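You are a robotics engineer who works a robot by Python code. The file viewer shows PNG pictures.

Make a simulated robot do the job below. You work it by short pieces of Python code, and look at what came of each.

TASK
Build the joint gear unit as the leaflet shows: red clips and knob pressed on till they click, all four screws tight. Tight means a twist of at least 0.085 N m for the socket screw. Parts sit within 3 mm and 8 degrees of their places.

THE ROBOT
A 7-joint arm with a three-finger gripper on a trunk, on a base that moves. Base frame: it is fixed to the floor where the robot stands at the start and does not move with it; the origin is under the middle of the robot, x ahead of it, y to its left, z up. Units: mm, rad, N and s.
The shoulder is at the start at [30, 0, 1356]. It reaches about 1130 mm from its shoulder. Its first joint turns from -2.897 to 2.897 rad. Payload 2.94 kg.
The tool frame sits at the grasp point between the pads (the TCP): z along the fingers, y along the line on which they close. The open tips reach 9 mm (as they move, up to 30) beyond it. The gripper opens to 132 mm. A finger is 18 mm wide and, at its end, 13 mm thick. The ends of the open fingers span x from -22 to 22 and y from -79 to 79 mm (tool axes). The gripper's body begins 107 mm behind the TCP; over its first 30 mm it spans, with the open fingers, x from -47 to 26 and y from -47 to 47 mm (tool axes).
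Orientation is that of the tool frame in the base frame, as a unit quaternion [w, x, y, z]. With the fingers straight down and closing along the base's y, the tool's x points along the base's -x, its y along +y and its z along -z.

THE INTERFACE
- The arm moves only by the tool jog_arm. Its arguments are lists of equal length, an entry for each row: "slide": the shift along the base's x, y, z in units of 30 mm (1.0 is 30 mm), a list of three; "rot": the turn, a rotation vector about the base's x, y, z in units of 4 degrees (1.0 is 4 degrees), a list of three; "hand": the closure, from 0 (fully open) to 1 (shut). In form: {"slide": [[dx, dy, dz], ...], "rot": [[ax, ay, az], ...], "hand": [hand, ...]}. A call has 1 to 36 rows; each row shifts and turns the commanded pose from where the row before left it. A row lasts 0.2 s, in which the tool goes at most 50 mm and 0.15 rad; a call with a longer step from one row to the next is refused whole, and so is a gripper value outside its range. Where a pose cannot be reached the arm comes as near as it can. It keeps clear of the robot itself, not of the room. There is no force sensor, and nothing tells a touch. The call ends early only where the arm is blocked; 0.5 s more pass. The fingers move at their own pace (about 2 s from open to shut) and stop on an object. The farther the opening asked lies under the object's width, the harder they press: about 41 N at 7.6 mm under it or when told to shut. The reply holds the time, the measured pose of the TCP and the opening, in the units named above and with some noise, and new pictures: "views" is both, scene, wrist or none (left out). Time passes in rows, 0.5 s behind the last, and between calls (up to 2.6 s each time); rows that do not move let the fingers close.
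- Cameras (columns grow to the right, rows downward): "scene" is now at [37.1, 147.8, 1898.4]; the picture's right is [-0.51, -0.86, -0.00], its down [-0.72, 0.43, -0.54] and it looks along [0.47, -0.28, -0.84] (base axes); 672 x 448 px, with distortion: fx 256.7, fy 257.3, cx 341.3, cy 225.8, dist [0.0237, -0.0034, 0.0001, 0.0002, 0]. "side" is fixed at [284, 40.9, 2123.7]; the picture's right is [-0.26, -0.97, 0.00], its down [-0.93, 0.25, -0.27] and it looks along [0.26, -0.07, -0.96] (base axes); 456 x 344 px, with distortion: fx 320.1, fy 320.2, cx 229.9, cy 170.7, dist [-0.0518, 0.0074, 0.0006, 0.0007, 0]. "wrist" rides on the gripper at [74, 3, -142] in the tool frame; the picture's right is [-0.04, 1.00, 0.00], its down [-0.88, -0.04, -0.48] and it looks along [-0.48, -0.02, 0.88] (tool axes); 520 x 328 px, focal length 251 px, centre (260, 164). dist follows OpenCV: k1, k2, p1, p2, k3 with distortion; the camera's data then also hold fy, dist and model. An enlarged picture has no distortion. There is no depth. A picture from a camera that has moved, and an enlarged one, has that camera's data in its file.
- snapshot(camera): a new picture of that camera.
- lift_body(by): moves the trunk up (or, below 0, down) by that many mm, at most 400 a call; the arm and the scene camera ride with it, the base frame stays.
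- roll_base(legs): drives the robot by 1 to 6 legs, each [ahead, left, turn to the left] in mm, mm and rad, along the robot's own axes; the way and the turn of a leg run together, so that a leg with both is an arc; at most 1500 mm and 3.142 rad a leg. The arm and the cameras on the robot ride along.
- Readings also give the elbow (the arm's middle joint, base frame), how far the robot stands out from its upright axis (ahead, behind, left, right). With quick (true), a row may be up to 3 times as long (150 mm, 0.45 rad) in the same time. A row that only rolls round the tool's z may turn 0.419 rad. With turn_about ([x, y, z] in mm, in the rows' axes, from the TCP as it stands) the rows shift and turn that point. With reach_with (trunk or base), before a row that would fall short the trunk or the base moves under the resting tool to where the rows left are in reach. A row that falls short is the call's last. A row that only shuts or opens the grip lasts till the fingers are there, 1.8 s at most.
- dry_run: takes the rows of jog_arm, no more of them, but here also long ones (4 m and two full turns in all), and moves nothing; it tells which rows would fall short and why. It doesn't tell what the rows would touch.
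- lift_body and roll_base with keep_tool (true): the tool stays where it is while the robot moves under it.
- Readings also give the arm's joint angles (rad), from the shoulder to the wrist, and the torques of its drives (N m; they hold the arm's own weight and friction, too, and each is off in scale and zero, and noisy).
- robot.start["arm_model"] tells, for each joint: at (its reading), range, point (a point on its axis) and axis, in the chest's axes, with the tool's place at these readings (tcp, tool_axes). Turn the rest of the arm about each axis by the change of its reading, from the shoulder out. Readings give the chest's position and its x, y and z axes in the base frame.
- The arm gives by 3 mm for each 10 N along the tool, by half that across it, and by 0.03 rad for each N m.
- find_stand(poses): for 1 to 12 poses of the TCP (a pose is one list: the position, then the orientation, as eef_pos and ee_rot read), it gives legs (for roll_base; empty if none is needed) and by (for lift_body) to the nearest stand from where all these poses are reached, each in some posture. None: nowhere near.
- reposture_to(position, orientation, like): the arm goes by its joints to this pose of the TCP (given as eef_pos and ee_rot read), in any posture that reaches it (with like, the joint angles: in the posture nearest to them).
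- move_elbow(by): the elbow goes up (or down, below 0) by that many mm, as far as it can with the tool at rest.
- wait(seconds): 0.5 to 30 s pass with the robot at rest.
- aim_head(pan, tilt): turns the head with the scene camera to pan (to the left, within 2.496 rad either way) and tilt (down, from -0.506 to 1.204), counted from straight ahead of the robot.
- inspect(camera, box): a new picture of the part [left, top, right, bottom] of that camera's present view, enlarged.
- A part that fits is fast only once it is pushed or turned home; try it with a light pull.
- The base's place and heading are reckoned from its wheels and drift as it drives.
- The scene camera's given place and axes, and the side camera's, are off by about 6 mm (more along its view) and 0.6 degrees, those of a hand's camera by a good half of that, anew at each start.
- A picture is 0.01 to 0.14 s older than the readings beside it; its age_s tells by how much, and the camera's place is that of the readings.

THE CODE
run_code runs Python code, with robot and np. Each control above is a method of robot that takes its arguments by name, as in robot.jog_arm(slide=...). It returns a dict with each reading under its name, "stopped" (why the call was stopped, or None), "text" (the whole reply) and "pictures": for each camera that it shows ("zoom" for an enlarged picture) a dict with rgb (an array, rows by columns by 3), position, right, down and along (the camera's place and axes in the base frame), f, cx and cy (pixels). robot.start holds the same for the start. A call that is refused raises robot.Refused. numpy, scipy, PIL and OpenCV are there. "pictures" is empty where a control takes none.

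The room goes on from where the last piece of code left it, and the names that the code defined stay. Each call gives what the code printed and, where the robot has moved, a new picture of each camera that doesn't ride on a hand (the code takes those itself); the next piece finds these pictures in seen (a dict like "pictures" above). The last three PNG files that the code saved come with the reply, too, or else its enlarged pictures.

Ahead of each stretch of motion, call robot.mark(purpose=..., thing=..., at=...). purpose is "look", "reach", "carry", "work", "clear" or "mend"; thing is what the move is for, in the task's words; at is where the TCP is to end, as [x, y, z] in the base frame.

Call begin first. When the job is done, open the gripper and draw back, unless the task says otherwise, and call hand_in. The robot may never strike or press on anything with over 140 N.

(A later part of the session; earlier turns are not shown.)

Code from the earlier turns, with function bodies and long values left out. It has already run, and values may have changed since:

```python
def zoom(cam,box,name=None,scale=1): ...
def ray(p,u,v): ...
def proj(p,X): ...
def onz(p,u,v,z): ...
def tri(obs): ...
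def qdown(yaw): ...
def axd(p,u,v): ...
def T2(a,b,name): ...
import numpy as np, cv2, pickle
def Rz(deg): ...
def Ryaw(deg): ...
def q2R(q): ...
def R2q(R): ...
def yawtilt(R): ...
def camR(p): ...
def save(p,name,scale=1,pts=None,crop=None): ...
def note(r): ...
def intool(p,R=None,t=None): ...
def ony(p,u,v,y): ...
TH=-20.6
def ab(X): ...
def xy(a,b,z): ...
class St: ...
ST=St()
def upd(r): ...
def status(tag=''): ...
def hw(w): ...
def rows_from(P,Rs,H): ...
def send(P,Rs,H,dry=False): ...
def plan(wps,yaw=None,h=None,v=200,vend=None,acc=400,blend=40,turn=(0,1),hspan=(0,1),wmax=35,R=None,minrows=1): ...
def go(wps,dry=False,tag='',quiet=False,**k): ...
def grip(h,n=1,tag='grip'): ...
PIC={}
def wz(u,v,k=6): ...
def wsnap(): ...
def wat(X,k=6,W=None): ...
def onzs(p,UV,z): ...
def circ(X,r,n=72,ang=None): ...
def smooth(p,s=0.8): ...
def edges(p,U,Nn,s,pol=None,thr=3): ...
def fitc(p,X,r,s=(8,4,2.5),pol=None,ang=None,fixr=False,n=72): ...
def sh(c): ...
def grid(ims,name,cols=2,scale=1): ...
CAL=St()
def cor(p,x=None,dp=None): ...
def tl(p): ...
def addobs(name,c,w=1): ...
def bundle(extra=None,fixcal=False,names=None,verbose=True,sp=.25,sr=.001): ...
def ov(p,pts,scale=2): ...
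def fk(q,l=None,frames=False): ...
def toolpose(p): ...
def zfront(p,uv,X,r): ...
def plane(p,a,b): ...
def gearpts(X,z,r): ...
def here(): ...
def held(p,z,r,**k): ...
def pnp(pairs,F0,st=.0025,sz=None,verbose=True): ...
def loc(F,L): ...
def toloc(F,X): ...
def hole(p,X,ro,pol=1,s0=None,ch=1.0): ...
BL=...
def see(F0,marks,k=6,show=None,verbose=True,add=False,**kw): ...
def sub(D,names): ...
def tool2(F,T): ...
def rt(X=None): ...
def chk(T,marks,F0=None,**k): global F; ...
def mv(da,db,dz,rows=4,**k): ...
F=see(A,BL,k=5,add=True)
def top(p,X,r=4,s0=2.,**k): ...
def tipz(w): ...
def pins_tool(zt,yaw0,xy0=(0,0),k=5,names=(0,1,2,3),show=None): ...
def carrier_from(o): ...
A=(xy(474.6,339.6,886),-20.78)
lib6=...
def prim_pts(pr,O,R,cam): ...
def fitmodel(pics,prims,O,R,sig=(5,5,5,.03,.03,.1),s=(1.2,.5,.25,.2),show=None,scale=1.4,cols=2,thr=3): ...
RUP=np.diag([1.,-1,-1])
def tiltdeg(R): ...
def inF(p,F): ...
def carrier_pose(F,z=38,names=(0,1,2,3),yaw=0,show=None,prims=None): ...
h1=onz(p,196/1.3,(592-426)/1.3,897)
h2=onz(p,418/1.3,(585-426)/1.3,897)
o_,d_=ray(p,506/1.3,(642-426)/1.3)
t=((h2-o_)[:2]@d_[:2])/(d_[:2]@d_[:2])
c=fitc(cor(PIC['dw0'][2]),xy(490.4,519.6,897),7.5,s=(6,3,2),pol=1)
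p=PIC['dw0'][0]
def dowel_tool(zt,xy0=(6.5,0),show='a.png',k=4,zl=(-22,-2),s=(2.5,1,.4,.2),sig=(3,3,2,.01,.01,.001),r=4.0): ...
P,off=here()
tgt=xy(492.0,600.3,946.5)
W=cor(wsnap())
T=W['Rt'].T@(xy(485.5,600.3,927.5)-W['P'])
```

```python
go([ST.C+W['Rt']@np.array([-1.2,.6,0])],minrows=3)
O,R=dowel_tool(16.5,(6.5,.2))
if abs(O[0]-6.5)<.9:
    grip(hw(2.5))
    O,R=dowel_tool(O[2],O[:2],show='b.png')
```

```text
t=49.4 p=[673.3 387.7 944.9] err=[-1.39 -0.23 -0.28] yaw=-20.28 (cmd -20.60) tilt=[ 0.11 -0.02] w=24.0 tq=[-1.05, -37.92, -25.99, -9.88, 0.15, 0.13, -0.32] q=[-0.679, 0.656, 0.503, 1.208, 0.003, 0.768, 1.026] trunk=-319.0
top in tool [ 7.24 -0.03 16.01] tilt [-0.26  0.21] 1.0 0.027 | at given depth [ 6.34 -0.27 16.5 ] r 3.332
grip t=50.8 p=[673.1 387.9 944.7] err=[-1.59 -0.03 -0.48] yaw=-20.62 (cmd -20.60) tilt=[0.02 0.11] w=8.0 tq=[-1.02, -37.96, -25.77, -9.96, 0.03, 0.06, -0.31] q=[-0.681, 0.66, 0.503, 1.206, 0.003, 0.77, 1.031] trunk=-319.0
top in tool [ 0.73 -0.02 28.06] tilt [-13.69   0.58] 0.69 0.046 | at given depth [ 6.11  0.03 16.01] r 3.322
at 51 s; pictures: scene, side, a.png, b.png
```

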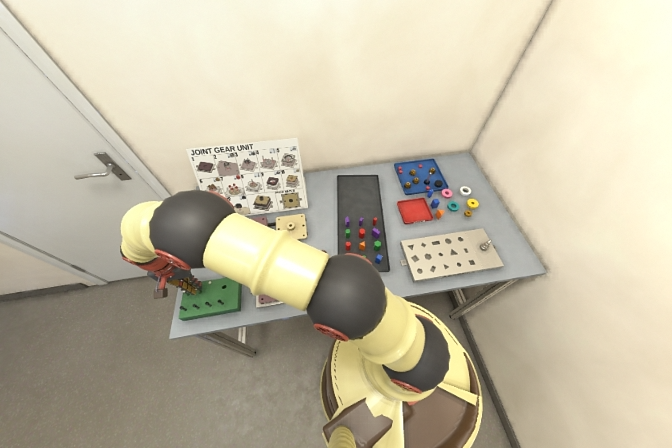

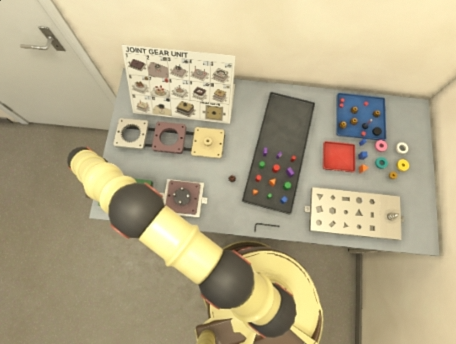

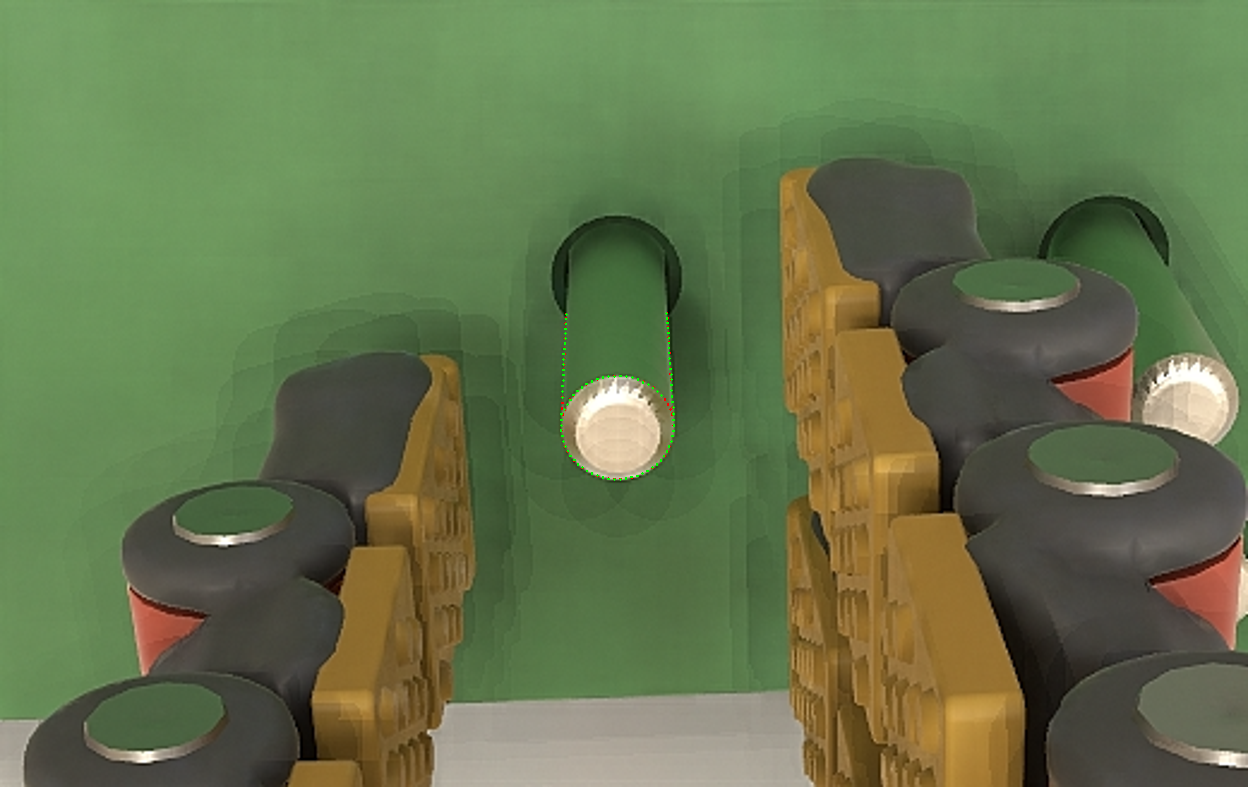

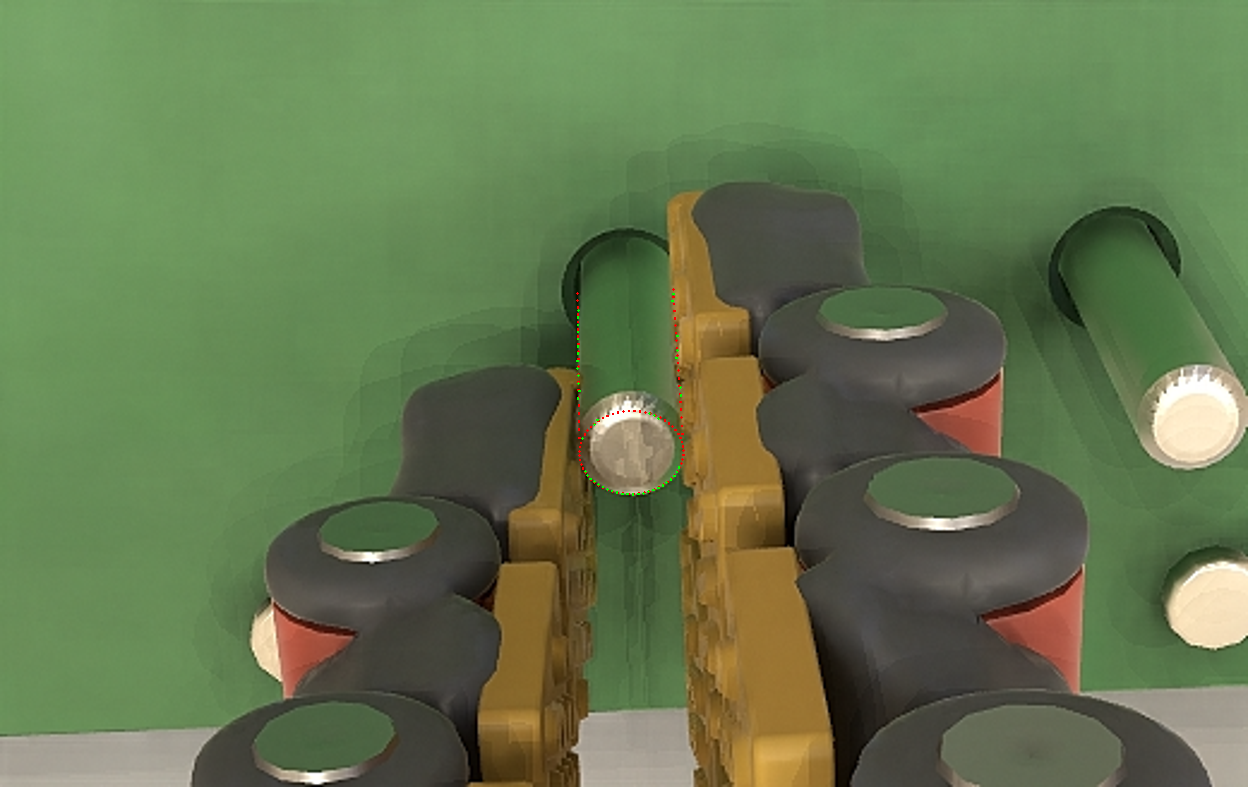

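```python
def dowel_tool(T0,R0=RUP,show='a.png',k=5,zl=(-40,-2),s=(.8,.4,.2),sig=(1,1,.02,.01,.003,.001),r=4.0,extra=[],zc=12):
    W=tl(wsnap()); p=tl(wz(*proj(W,np.array(T0)+[0,0,zc])[0],k))
    PR=[dict(t='c',c=(0,0,0),r=r,pol=-1,ang=np.r_[-70:71:5]),dict(t='c',c=(0,0,1),r=r-1,ang=np.r_[110:251:7]),dict(t='s',c=(0,0),r=r,z=zl,n=30)]+extra
    O,R,inf=fitmodel([p],PR,T0,R0,sig=sig,s=s,show=show,scale=2.4,cols=1)
    print('top in tool',O,'tilt',tiltdeg(R),inf['inl'],inf['rms']); return O,R,p
O,R,p=dowel_tool([7.1,0,16.2],zl=(-22,-2),show='b.png')
robot.mark(purpose='carry',thing='dowel pin',at=loc(A,(7,-52,65)).tolist())
off=np.array([-1.8,0,.8])
tgt=loc(A,(7.1,-52,92))-off
go([ST.C+[0,0,85],tgt+[0,0,55],tgt],v=170,acc=170,blend=35)
MKR=sub(BL,'sNR sNL dL sFR')
d=chk([7.1,0,16.2],MKR)
O,R,p=dowel_tool(O,zc=25)
```

```text
top in tool [ 6.71  0.29 16.2 ] tilt [0.07 0.64] 0.92 0.049
 t=54.8 p=[551.4 101.5 978. ] err=[-2.33  1.73  0.8 ] yaw=-20.62 (cmd -20.60) tilt=[0.02 0.11] w=8.0 tq=[-1.0, -22.55, -20.6, -7.66, 0.09, 0.06, -0.31] q=[-0.332, 0.086, 0.738, 1.857, 0.003, 0.459, 0.682] trunk=-319.0
part in plate frame [ -1.34 -51.24  76.56]  radial -33.19 tang -39.06 | frame [474.9  339.82 885.63] -20.85 | P-C r,t,z -1.79 1.95 1.19
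top in tool [ 6.04  0.32 16.2 ] tilt [0.07 0.46] 0.84 0.064
at 55 s; pictures: scene, side, b.png, w.png, a.png
```

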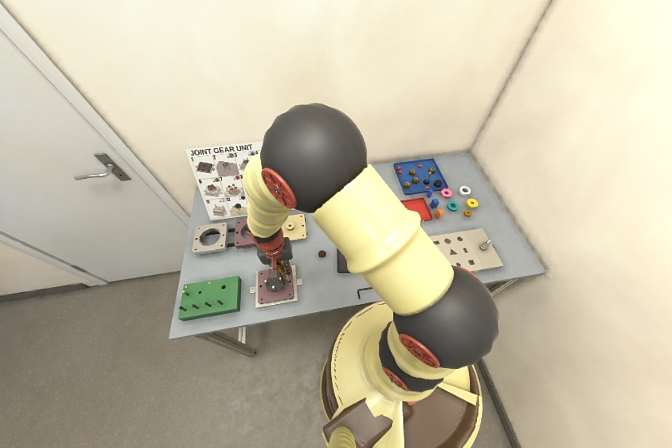

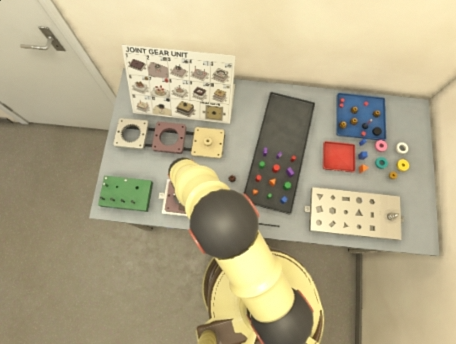

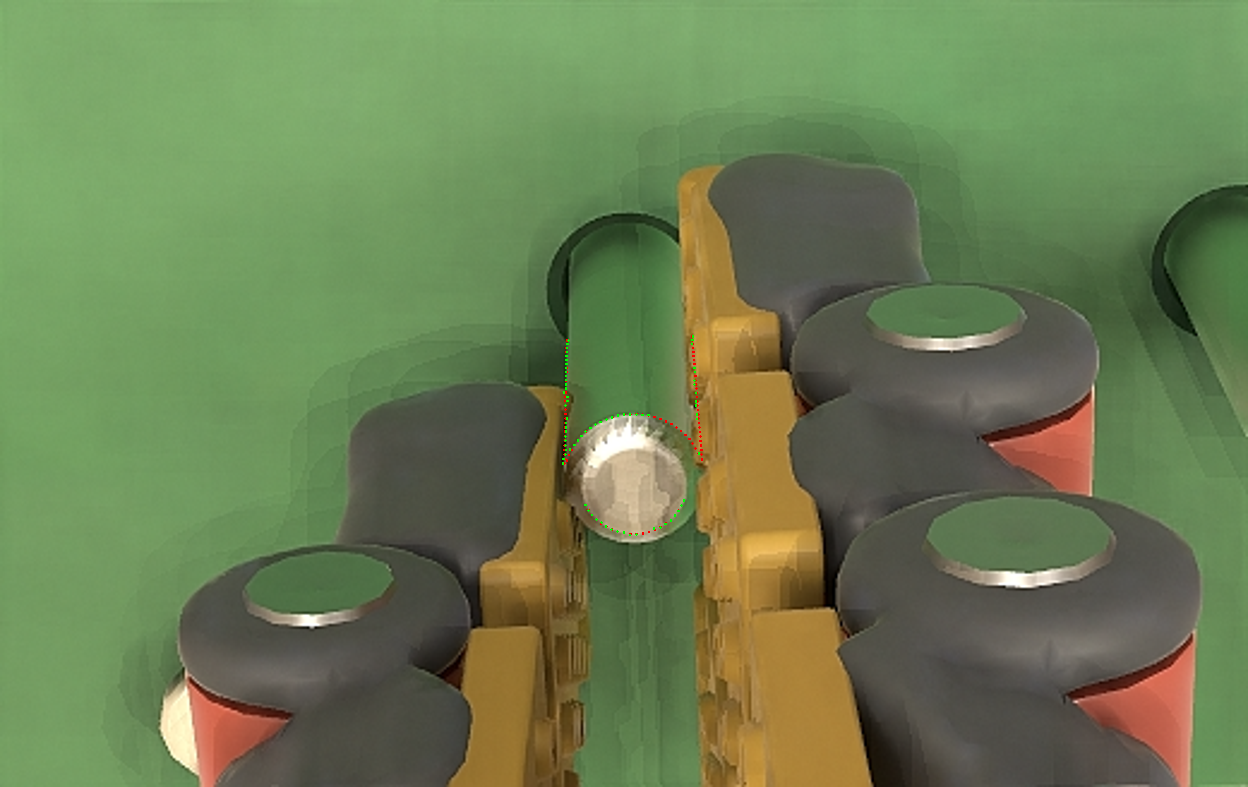

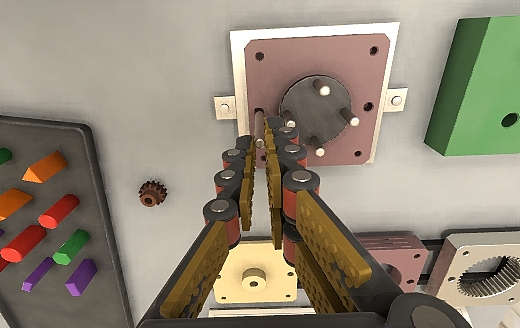

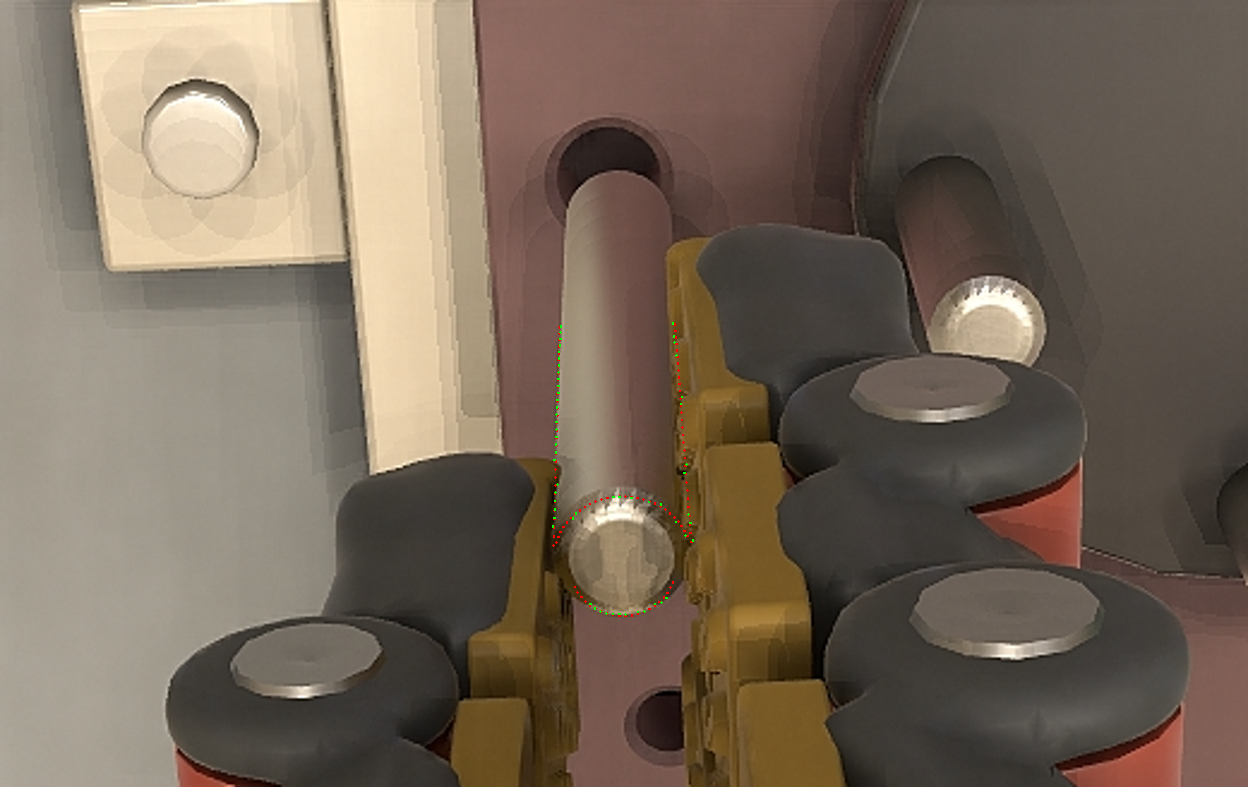

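```python
TD=np.array([6.7,.25,16.2])
for L in (56,58,60,62,64,66):
    c=held(p,16.2+L,4,xy=(6.7+(60-L)*0,.6),s=(12,5,2.5),ang=np.linspace(115,245,40),fixr=True)
    c2=held(p,16.2+L,4,xy=c['T'][:2],s=(3,2.5),ang=np.linspace(95,265,50))
    print(L,c['T'],c['frac'],c2['T'],round(c2['r'],3))
sc=robot.snapshot(camera='scene')['pictures']['scene']
u,v=proj(sc,loc(F,(0,-52,30)))[0]; print(u,v)
SZ=zoom('scene',[int(u-56),int(v-37),int(u+56),int(v+38)],'a.png',2)
```

```text
56 [ 8.52  0.19 72.2 ] 1.0 [ 8.68  0.19 72.2 ] 3.866
58 [ 7.94  0.15 74.2 ] 1.0 [ 8.05  0.16 74.2 ] 3.902
60 [ 7.36  0.12 76.2 ] 1.0 [ 7.43  0.13 76.2 ] 3.938
62 [ 6.78  0.09 78.2 ] 1.0 [ 6.81  0.1  78.2 ] 3.974
64 [ 6.2   0.06 80.2 ] 1.0 [ 6.18  0.07 80.2 ] 4.011
66 [ 5.62  0.03 82.2 ] 1.0 [ 5.56  0.03 82.2 ] 4.047
287.1712409839736 278.4209292446627
at 55 s; pictures: a.png
```

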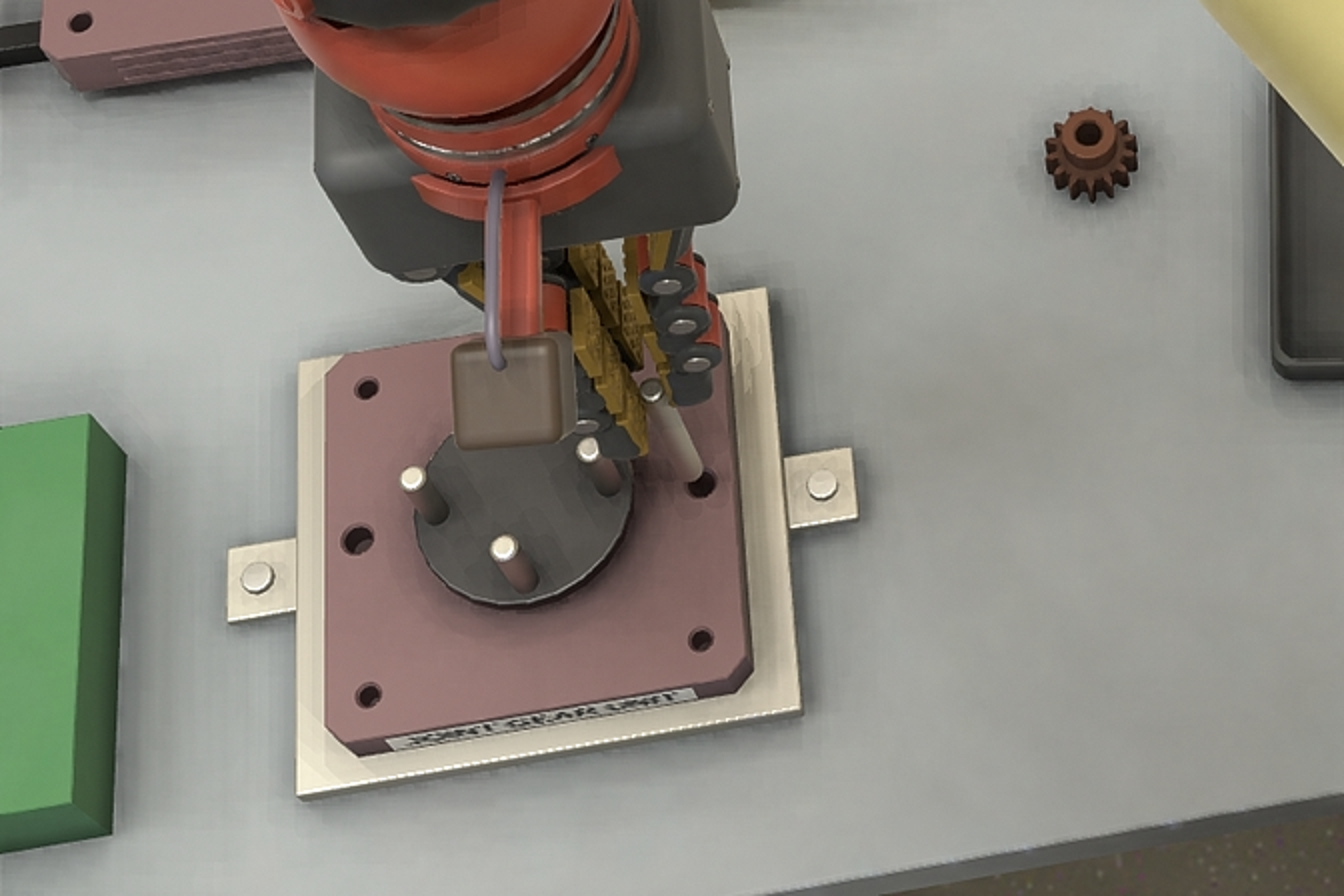

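```python
def align(T,marks,goal,z,tol=.45,gain=.85,maxit=3,F0=None,d=None,**k):
    """bring a held point over goal (plate frame) at height z, in small slow steps"""
    if d is None: d=tool2(F,T)
    for i in range(maxit):
        e=np.array(goal)-d[:2]
        if np.hypot(*e)<tol and abs(d[2]-z)<1.6: break
        dz=z-d[2]
        mv(e[0]*gain,e[1]*gain,dz,rows=max(4,int(abs(dz)/2)),quiet=True)
        d=chk(T,marks,F0,**k)
    return d
TB=np.array([6.8,.1,79.2])
d=align(TB,MKR,(0,-52),2.2); status()
p=wat(loc(F,(0,-52,8)),6); c=held(p,78.2,4,xy=(6.8,.1),s=(8,4,2.5),ang=np.linspace(115,245,40),fixr=True); print(c['T']); save(p,'a.png',2)
```

```text
part in plate frame [  1.03 -52.65   1.86]  radial -32.09 tang -41.75 | frame [475.48 339.24 885.39] -20.81 | P-C r,t,z -1.20 -0.20 0.60
part in plate frame [  0.12 -51.73   1.52]  radial -32.32 tang -40.39 | frame [474.8  339.71 886.12] -20.82 | P-C r,t,z -1.34 0.97 0.67
 t=57.2 p=[551.8  99.7 966.7] err=[-1.98  0.08  0.52] yaw=-20.62 (cmd -20.60) tilt=[0.02 0.11] w=8.0 tq=[-0.53, -23.64, -20.54, -6.18, 0.02, 0.1, -0.33] q=[-0.33, 0.106, 0.75, 1.847, 0.003, 0.435, 0.679] trunk=-319.0
[ 6.74  0.11 78.2 ]
at 57 s; pictures: scene, side, w.png, a.png
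```

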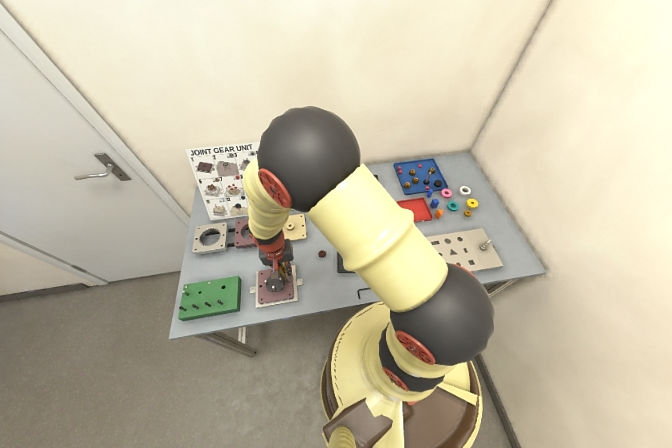

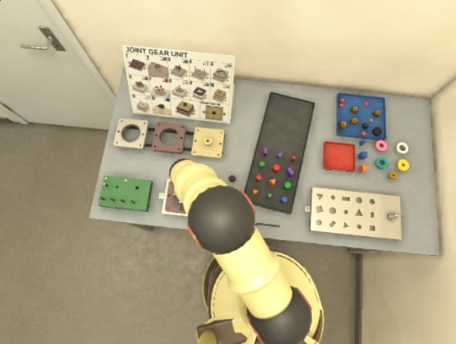

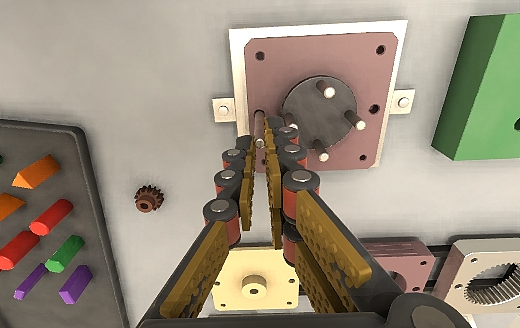

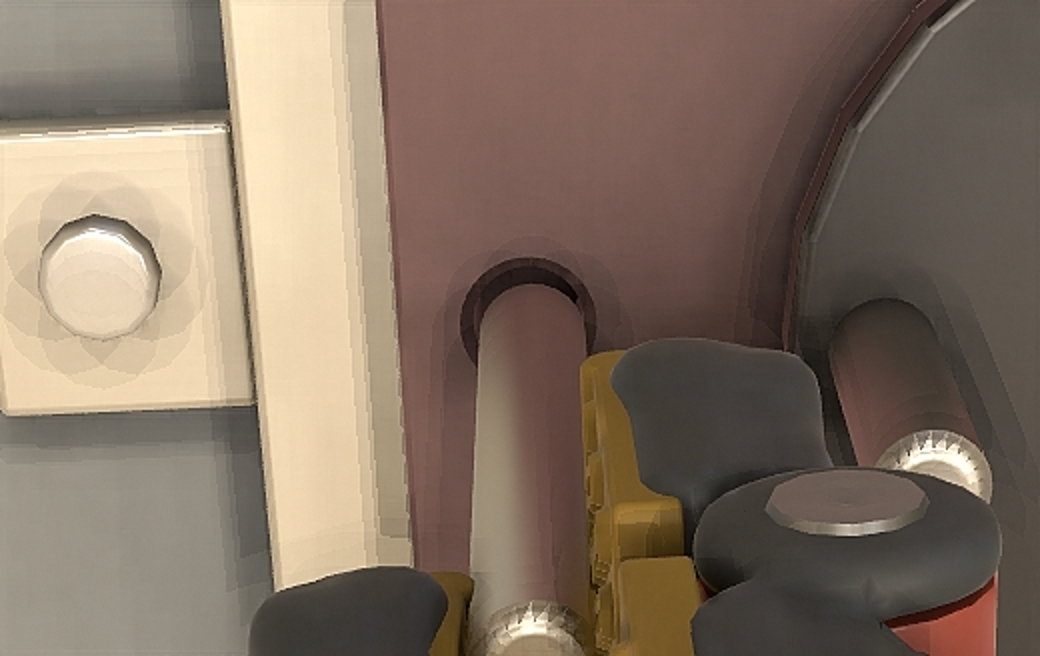

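```python
mv(0,-.1,-14.5,rows=8)
d=chk(TB,sub(BL,'sNR sNL dL'))
p=wat(loc(F,(0,-52,25)),4); save(p,'a.png',2)
```

```text
t=59.2 p=[551.8 100.7 953.2] err=[-1.95  1.17  1.52] yaw=-20.62 (cmd -20.60) tilt=[0.02 0.11] w=8.0 tq=[-1.08, -23.21, -20.34, -6.01, 0.0, 0.07, -0.32] q=[-0.33, 0.129, 0.766, 1.838, 0.003, 0.405, 0.679] trunk=-319.0
part in plate frame [ -0.2  -52.06 -12.46]  radial -32.78 tang -40.45 | frame [474.14 340.03 886.52] -20.82 | P-C r,t,z -2.06 1.56 1.59
at 59 s; pictures: scene, side, w.png, a.png
```

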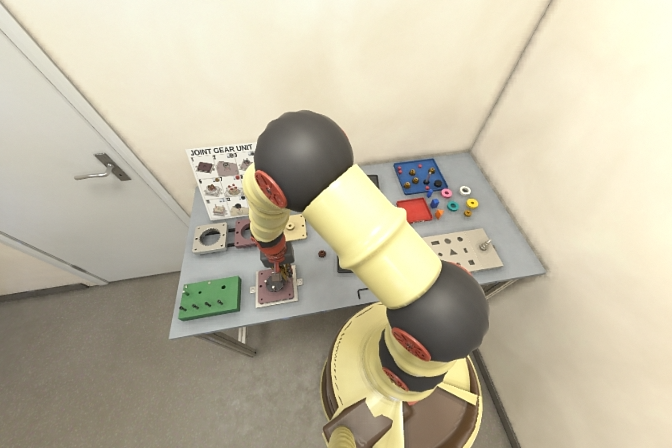

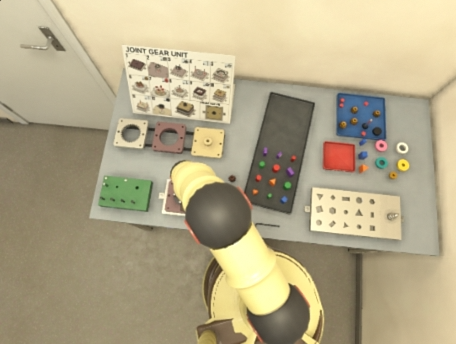

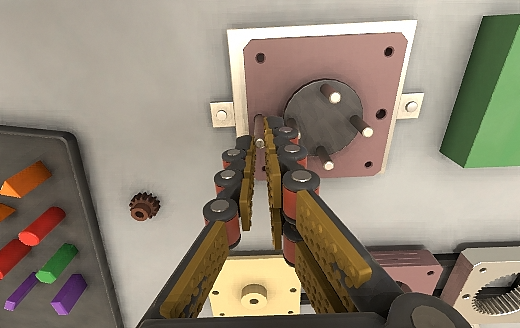

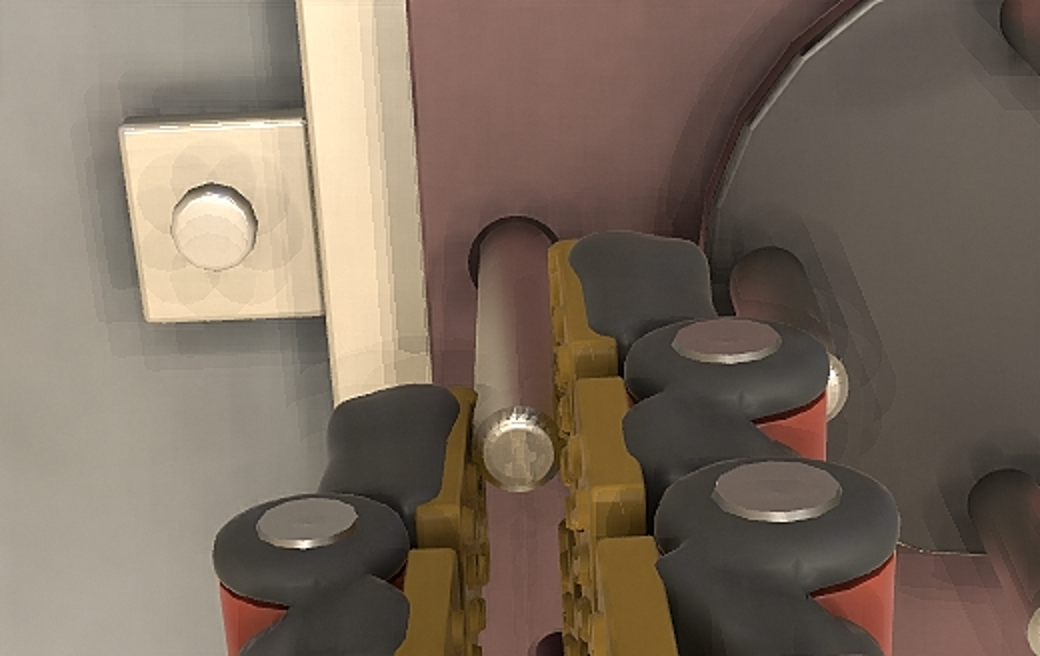

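```python
robot.mark(purpose='clear',thing='dowel pin',at=ST.C.tolist())
grip(hw(14))
d=chk(TB,sub(BL,'sNR sNL dL'))
def dowel_F(F,b,z,show='a.png',a=0):
    W=inF(wsnap(),F); p=inF(wz(*proj(W,[a,b,z-20])[0],4),F)
    v=p['position'][:2]-[a,b]; an=np.degrees(np.arctan2(v[1],v[0]))
    c=fitc(p,[a,b,z],4,s=(14,6,3),pol=-1,fixr=True,ang=an+np.r_[-70:71:4])
    o_,d_=ray(p,*c['uv']); t=((np.array([a,b])-o_[:2])@d_[:2])/(d_[:2]@d_[:2]); X=o_+t*d_
    print('dowel top (if upright)',X,c['frac']); ov(p,[(c['E'],'red')],2).save(show); return X
dowel_F(F,-52,48)
```

```text
grip t=60.2 p=[552.3 100.8 953.6] err=[-1.45  1.27  1.92] yaw=-20.62 (cmd -20.60) tilt=[0.02 0.11] w=14.4 tq=[-0.77, -23.27, -20.57, -6.28, -0.01, 0.08, -0.31] q=[-0.33, 0.129, 0.764, 1.836, 0.002, 0.408, 0.681] trunk=-319.0
part in plate frame [  0.26 -51.83 -12.13]  radial -32.29 tang -40.55 | frame [474.36 340.1  886.3 ] -20.84 | P-C r,t,z -1.37 1.42 1.69
dowel top (if upright) [ -0.03 -52.44  53.9 ] 0.5555555555555556
at 60 s; pictures: scene, side, w.png, a.png
```

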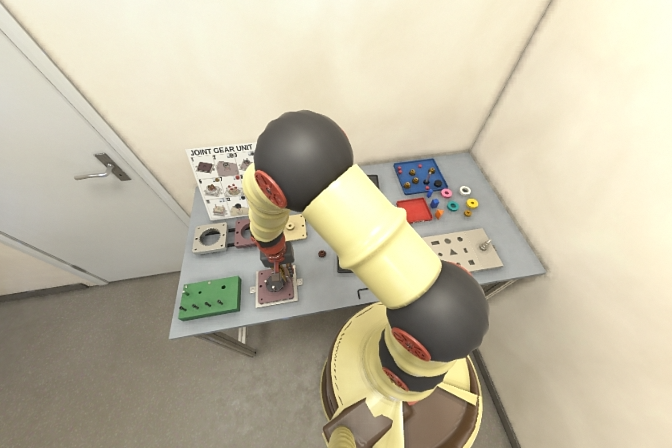

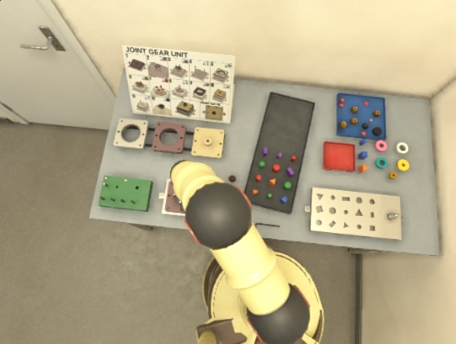

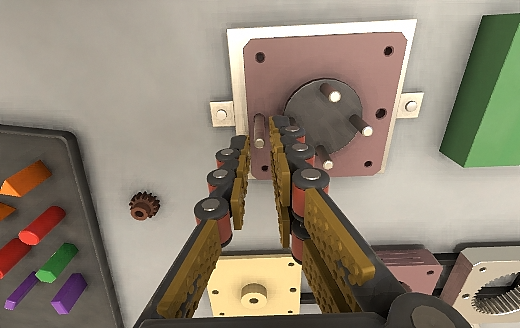

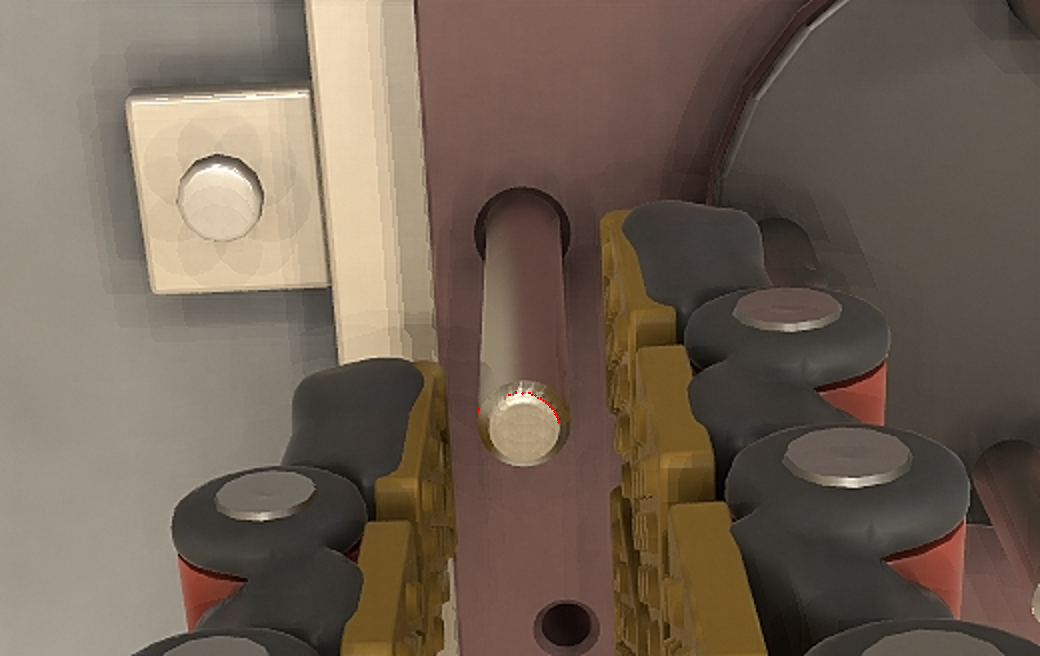

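```python
for n,pp,r in [('dR',PIC['base1'][2],4.2),('sNR',PIC['base1'][0],3.0)]:
    q=cor(pp); X=CAL.L[n][:3]
    uv={'dR':(372/1.4,(704-459)/1.4),'sNR':(372/1.4,251/1.4)}[n]
    o_,d_=ray(q,*uv); e=o_[:2]-X[:2]; a_=d_[:2]@d_[:2];b_=2*e@d_[:2];c_=e@e-r*r; t=(-b_+np.sqrt(b_*b_-4*a_*c_))/(2*a_); print(n,'depth',X[2]-(o_+t*d_)[2])
p=inF(wz(259,140,4),F); print(onz(p,260,164,0))
off=np.array([-1.8,.5,.3])
tgt=xy(492.2,640.3,946)-off
robot.mark(purpose='reach',thing='dowel pin',at=tgt.tolist())
go([ST.C+[0,0,45],tgt+[0,0,48],tgt],h=hw(24),hspan=(.25,1),v=200,acc=170,blend=28)
W=cor(wsnap()); T=W['Rt'].T@(xy(485.6,640.4,927.5)-W['P']); print(T)
O,R,p=dowel_tool(T,s=(2.5,1.2,.5,.2),sig=(3,3,.02,.003,.003,.001),zl=(-22,-2))
```

```text
dR depth 11.149922060163703
sNR depth 13.503036098979806
[ 19.41 -53.11   0.  ]
 t=64.2 p=[686.2 427.6 945.2] err=[-1.61  1.92 -0.5 ] yaw=-20.62 (cmd -20.60) tilt=[-0.09  0.13] w=24.5 tq=[-0.58, -39.54, -26.32, -10.33, 0.08, 0.01, -0.32] q=[-0.712, 0.745, 0.457, 1.094, 0.0, 0.84, 1.065] trunk=-319.0
[ 6.3  -0.8  17.79]
top in tool [ 4.25 -1.15 17.79] tilt [-3.69 -0.01] 0.91 0.042
at 64 s; pictures: scene, side, a.png
```

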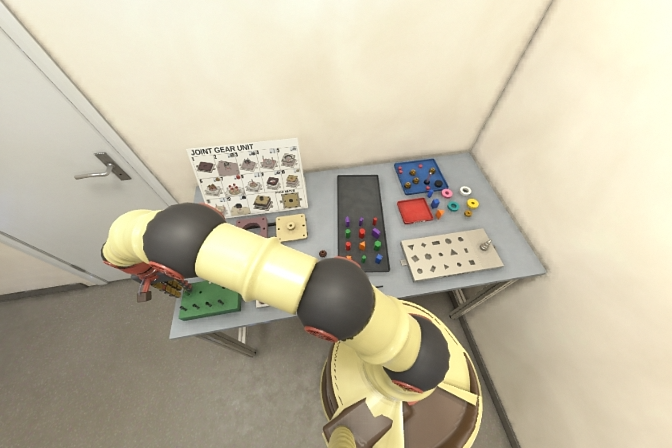

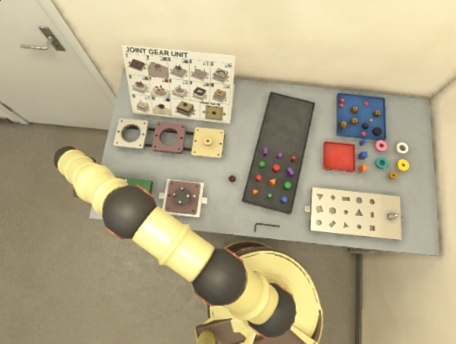

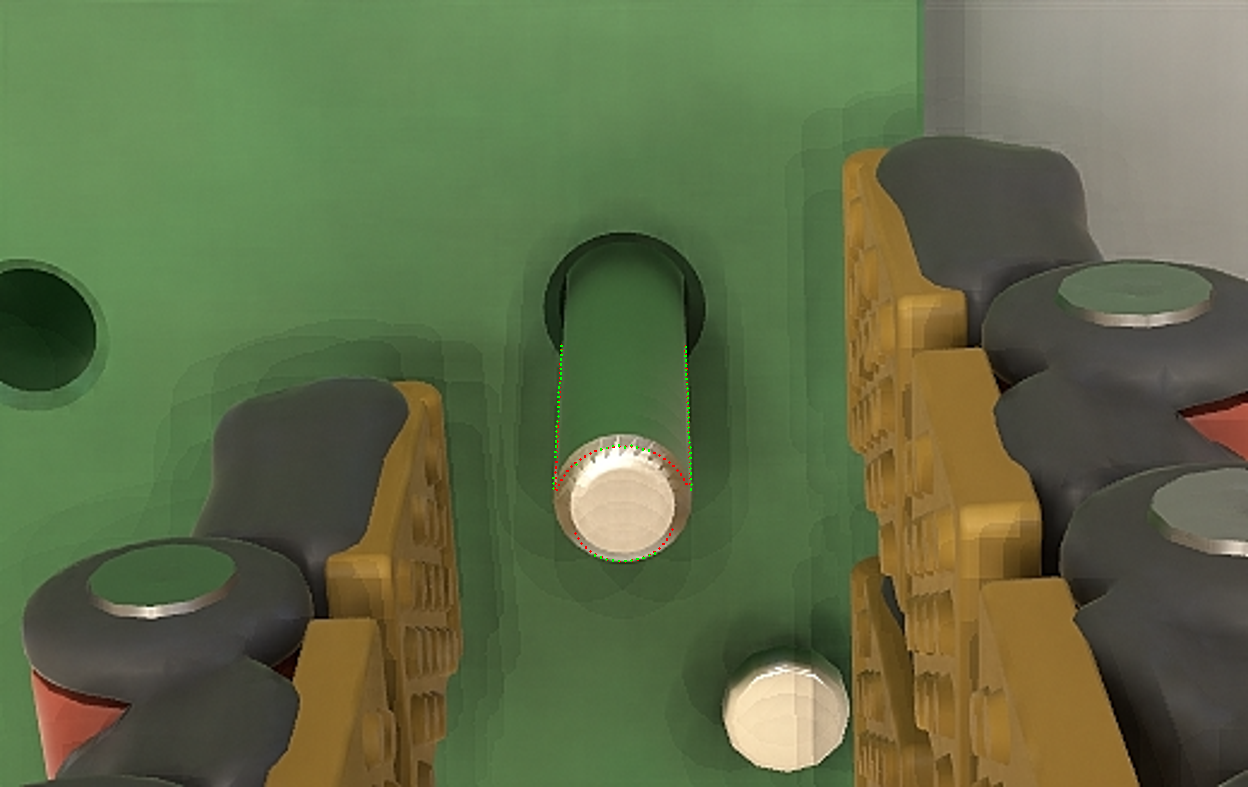

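```python
lib6=lib6.replace("np.r_[np.concatenate(r)/max(.04,si/5),x/sig]","np.r_[rob(np.concatenate(r)/max(.04,si/5)),x/sig]").replace("loss='cauchy',x_scale","x_scale")+"\ndef rob(r): return np.sign(r)*np.sqrt(np.log1p(r*r))\n"
open('lib6.py','w').write(lib6); exec(lib6)
def dowel_tool(T0,show='a.png',k=5,zl=(-22,-2),s=(2.5,1.2,.5,.2),sig=(3,3,.3,.002,.002,.001),r=4.0,zc=10):
    W=tl(wsnap()); p=tl(wz(*proj(W,np.array(T0)+[0,0,zc])[0],k))
    PR=[dict(t='c',c=(0,0,0),r=r,pol=-1),dict(t='s',c=(0,0),r=r,z=zl,n=20)]
    best=None
    for dx in (0,.8,-.8,1.6):
        O,R,inf=fitmodel([p],PR,np.array(T0)+[dx,0,0],RUP,sig=sig,s=s if dx==0 else s[1:])
        if best is None or inf['inl']-inf['rms']>best[2]['inl']-best[2]['rms']: best=(O,R,inf)
        if inf['inl']>.96: break
    O,R,inf=fitmodel([p],PR,best[0],RUP,sig=sig,s=s[-1:],show=show,scale=2,cols=1)
    print('top in tool',O,'tilt',tiltdeg(R),inf['inl'],inf['rms']); return O,R,p
O,R,p=dowel_tool(T)
e=np.array([O[0]-6.5,O[1]-.15,O[2]-16.5])
go([ST.C+W['Rt']@(e*[.7,.8,.7])],minrows=3)
O,R,p=dowel_tool([6.5,.1,16.6])
if abs(O[0]-6.5)<.9:
    grip(hw(2.5)); save(wz(260,140,5),'b.png',2)
```

```text
top in tool [ 5.24 -1.13 16.95] tilt [-0.01  0.05] 1.0 0.028
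 t=65.2 p=[686.9 425.  946.2] err=[-1.38  0.59  0.82] yaw=-20.62 (cmd -20.60) tilt=[0. 0.] w=24.5 tq=[-1.81, -38.82, -26.39, -10.74, 0.02, 0.03, -0.28] q=[-0.709, 0.742, 0.459, 1.098, 0.0, 0.836, 1.061] trunk=-319.0
top in tool [ 6.87  1.14 16.87] tilt [0.01 0.01] 0.89 0.029
grip t=66.6 p=[685.3 425.3 945.2] err=[-2.98  0.89 -0.18] yaw=-20.62 (cmd -20.60) tilt=[-0.09  0.13] w=8.2 tq=[-0.81, -39.97, -26.31, -11.24, -0.01, 0.0, -0.21] q=[-0.709, 0.745, 0.457, 1.096, 0.0, 0.838, 1.063] trunk=-319.0
at 67 s; pictures: scene, side, a.png, b.png
```

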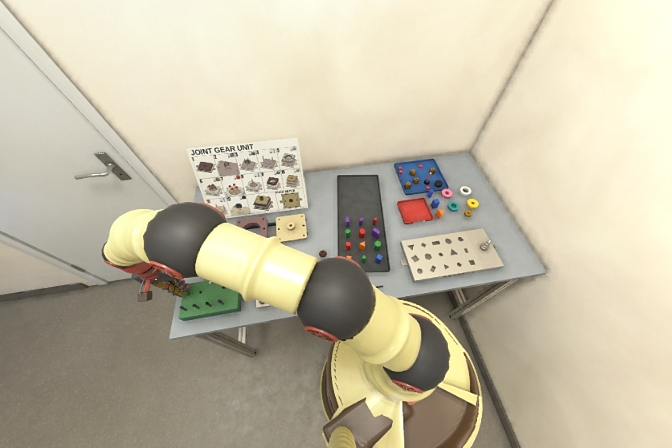

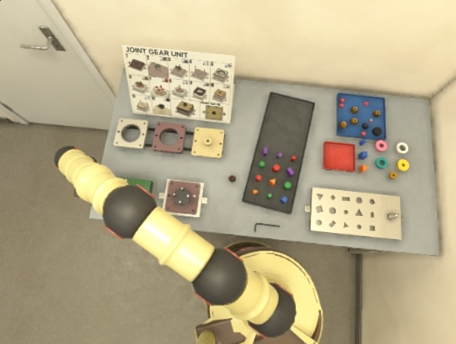

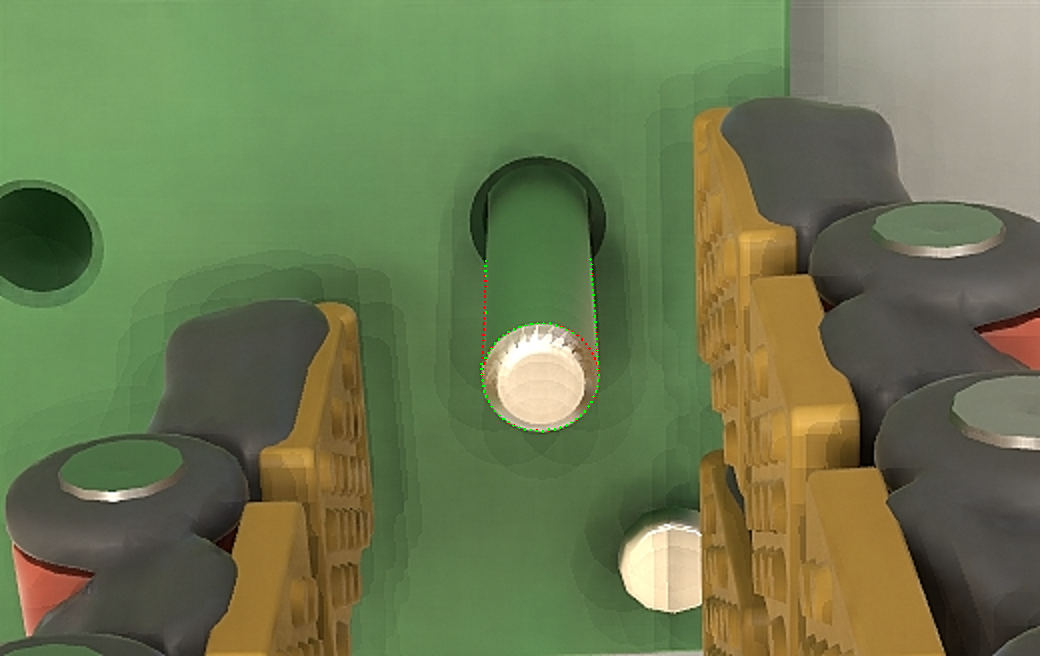

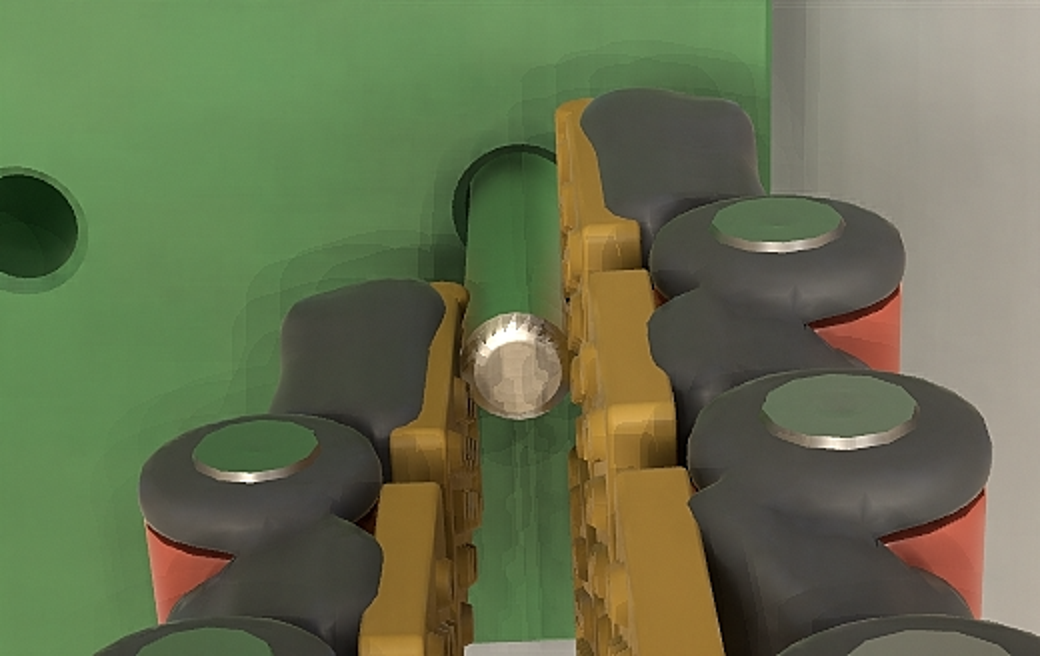

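```python
robot.mark(purpose='carry',thing='dowel pin',at=loc(A,(7,52,67)).tolist())
off=np.array([-2.0,.5,.8])
tgt=loc(A,(6.8,52,90))-off
go([ST.C+[0,0,72],tgt+[0,0,35],tgt],v=170,acc=150,blend=28)
MKL=sub(BL,'sNR sNL sFL')
def dowel_end(zb,show='a.png',x0=(6.8,.1),r=4):
    W=tl(wsnap()); p=wz(*proj(W,[x0[0],x0[1],zb-10])[0],6)
    c=held(p,zb,r,xy=x0,s=(14,6,2.5),ang=np.linspace(115,245,40),fixr=True); print('end in tool',c['T'],c['frac'])
    ov(p,[(c['E'],'lime')],2).save(show); return c['T']
TB=dowel_end(16.5+62)+[0,0,1]
d=chk(TB,MKL,show='b.png')
```

```text
t=70.2 p=[587.1 195.6 974.5] err=[-3.45 -1.01 -0.7 ] yaw=-20.62 (cmd -20.60) tilt=[-0.09  0.13] w=8.2 tq=[-1.54, -27.57, -22.79, -7.71, 0.11, 0.15, -0.31] q=[-0.489, 0.223, 0.689, 1.682, 0.0, 0.545, 0.843] trunk=-319.0
end in tool [ 6.24  0.45 78.5 ] 0.975
part in plate frame [-0.4  50.75 10.2 ]  radial 37.37 tang 34.34 | frame [475.1  339.14 885.96] -20.76 | P-C r,t,z -3.09 0.39 0.34
at 70 s; pictures: scene, side, a.png, b.png, w.png
```

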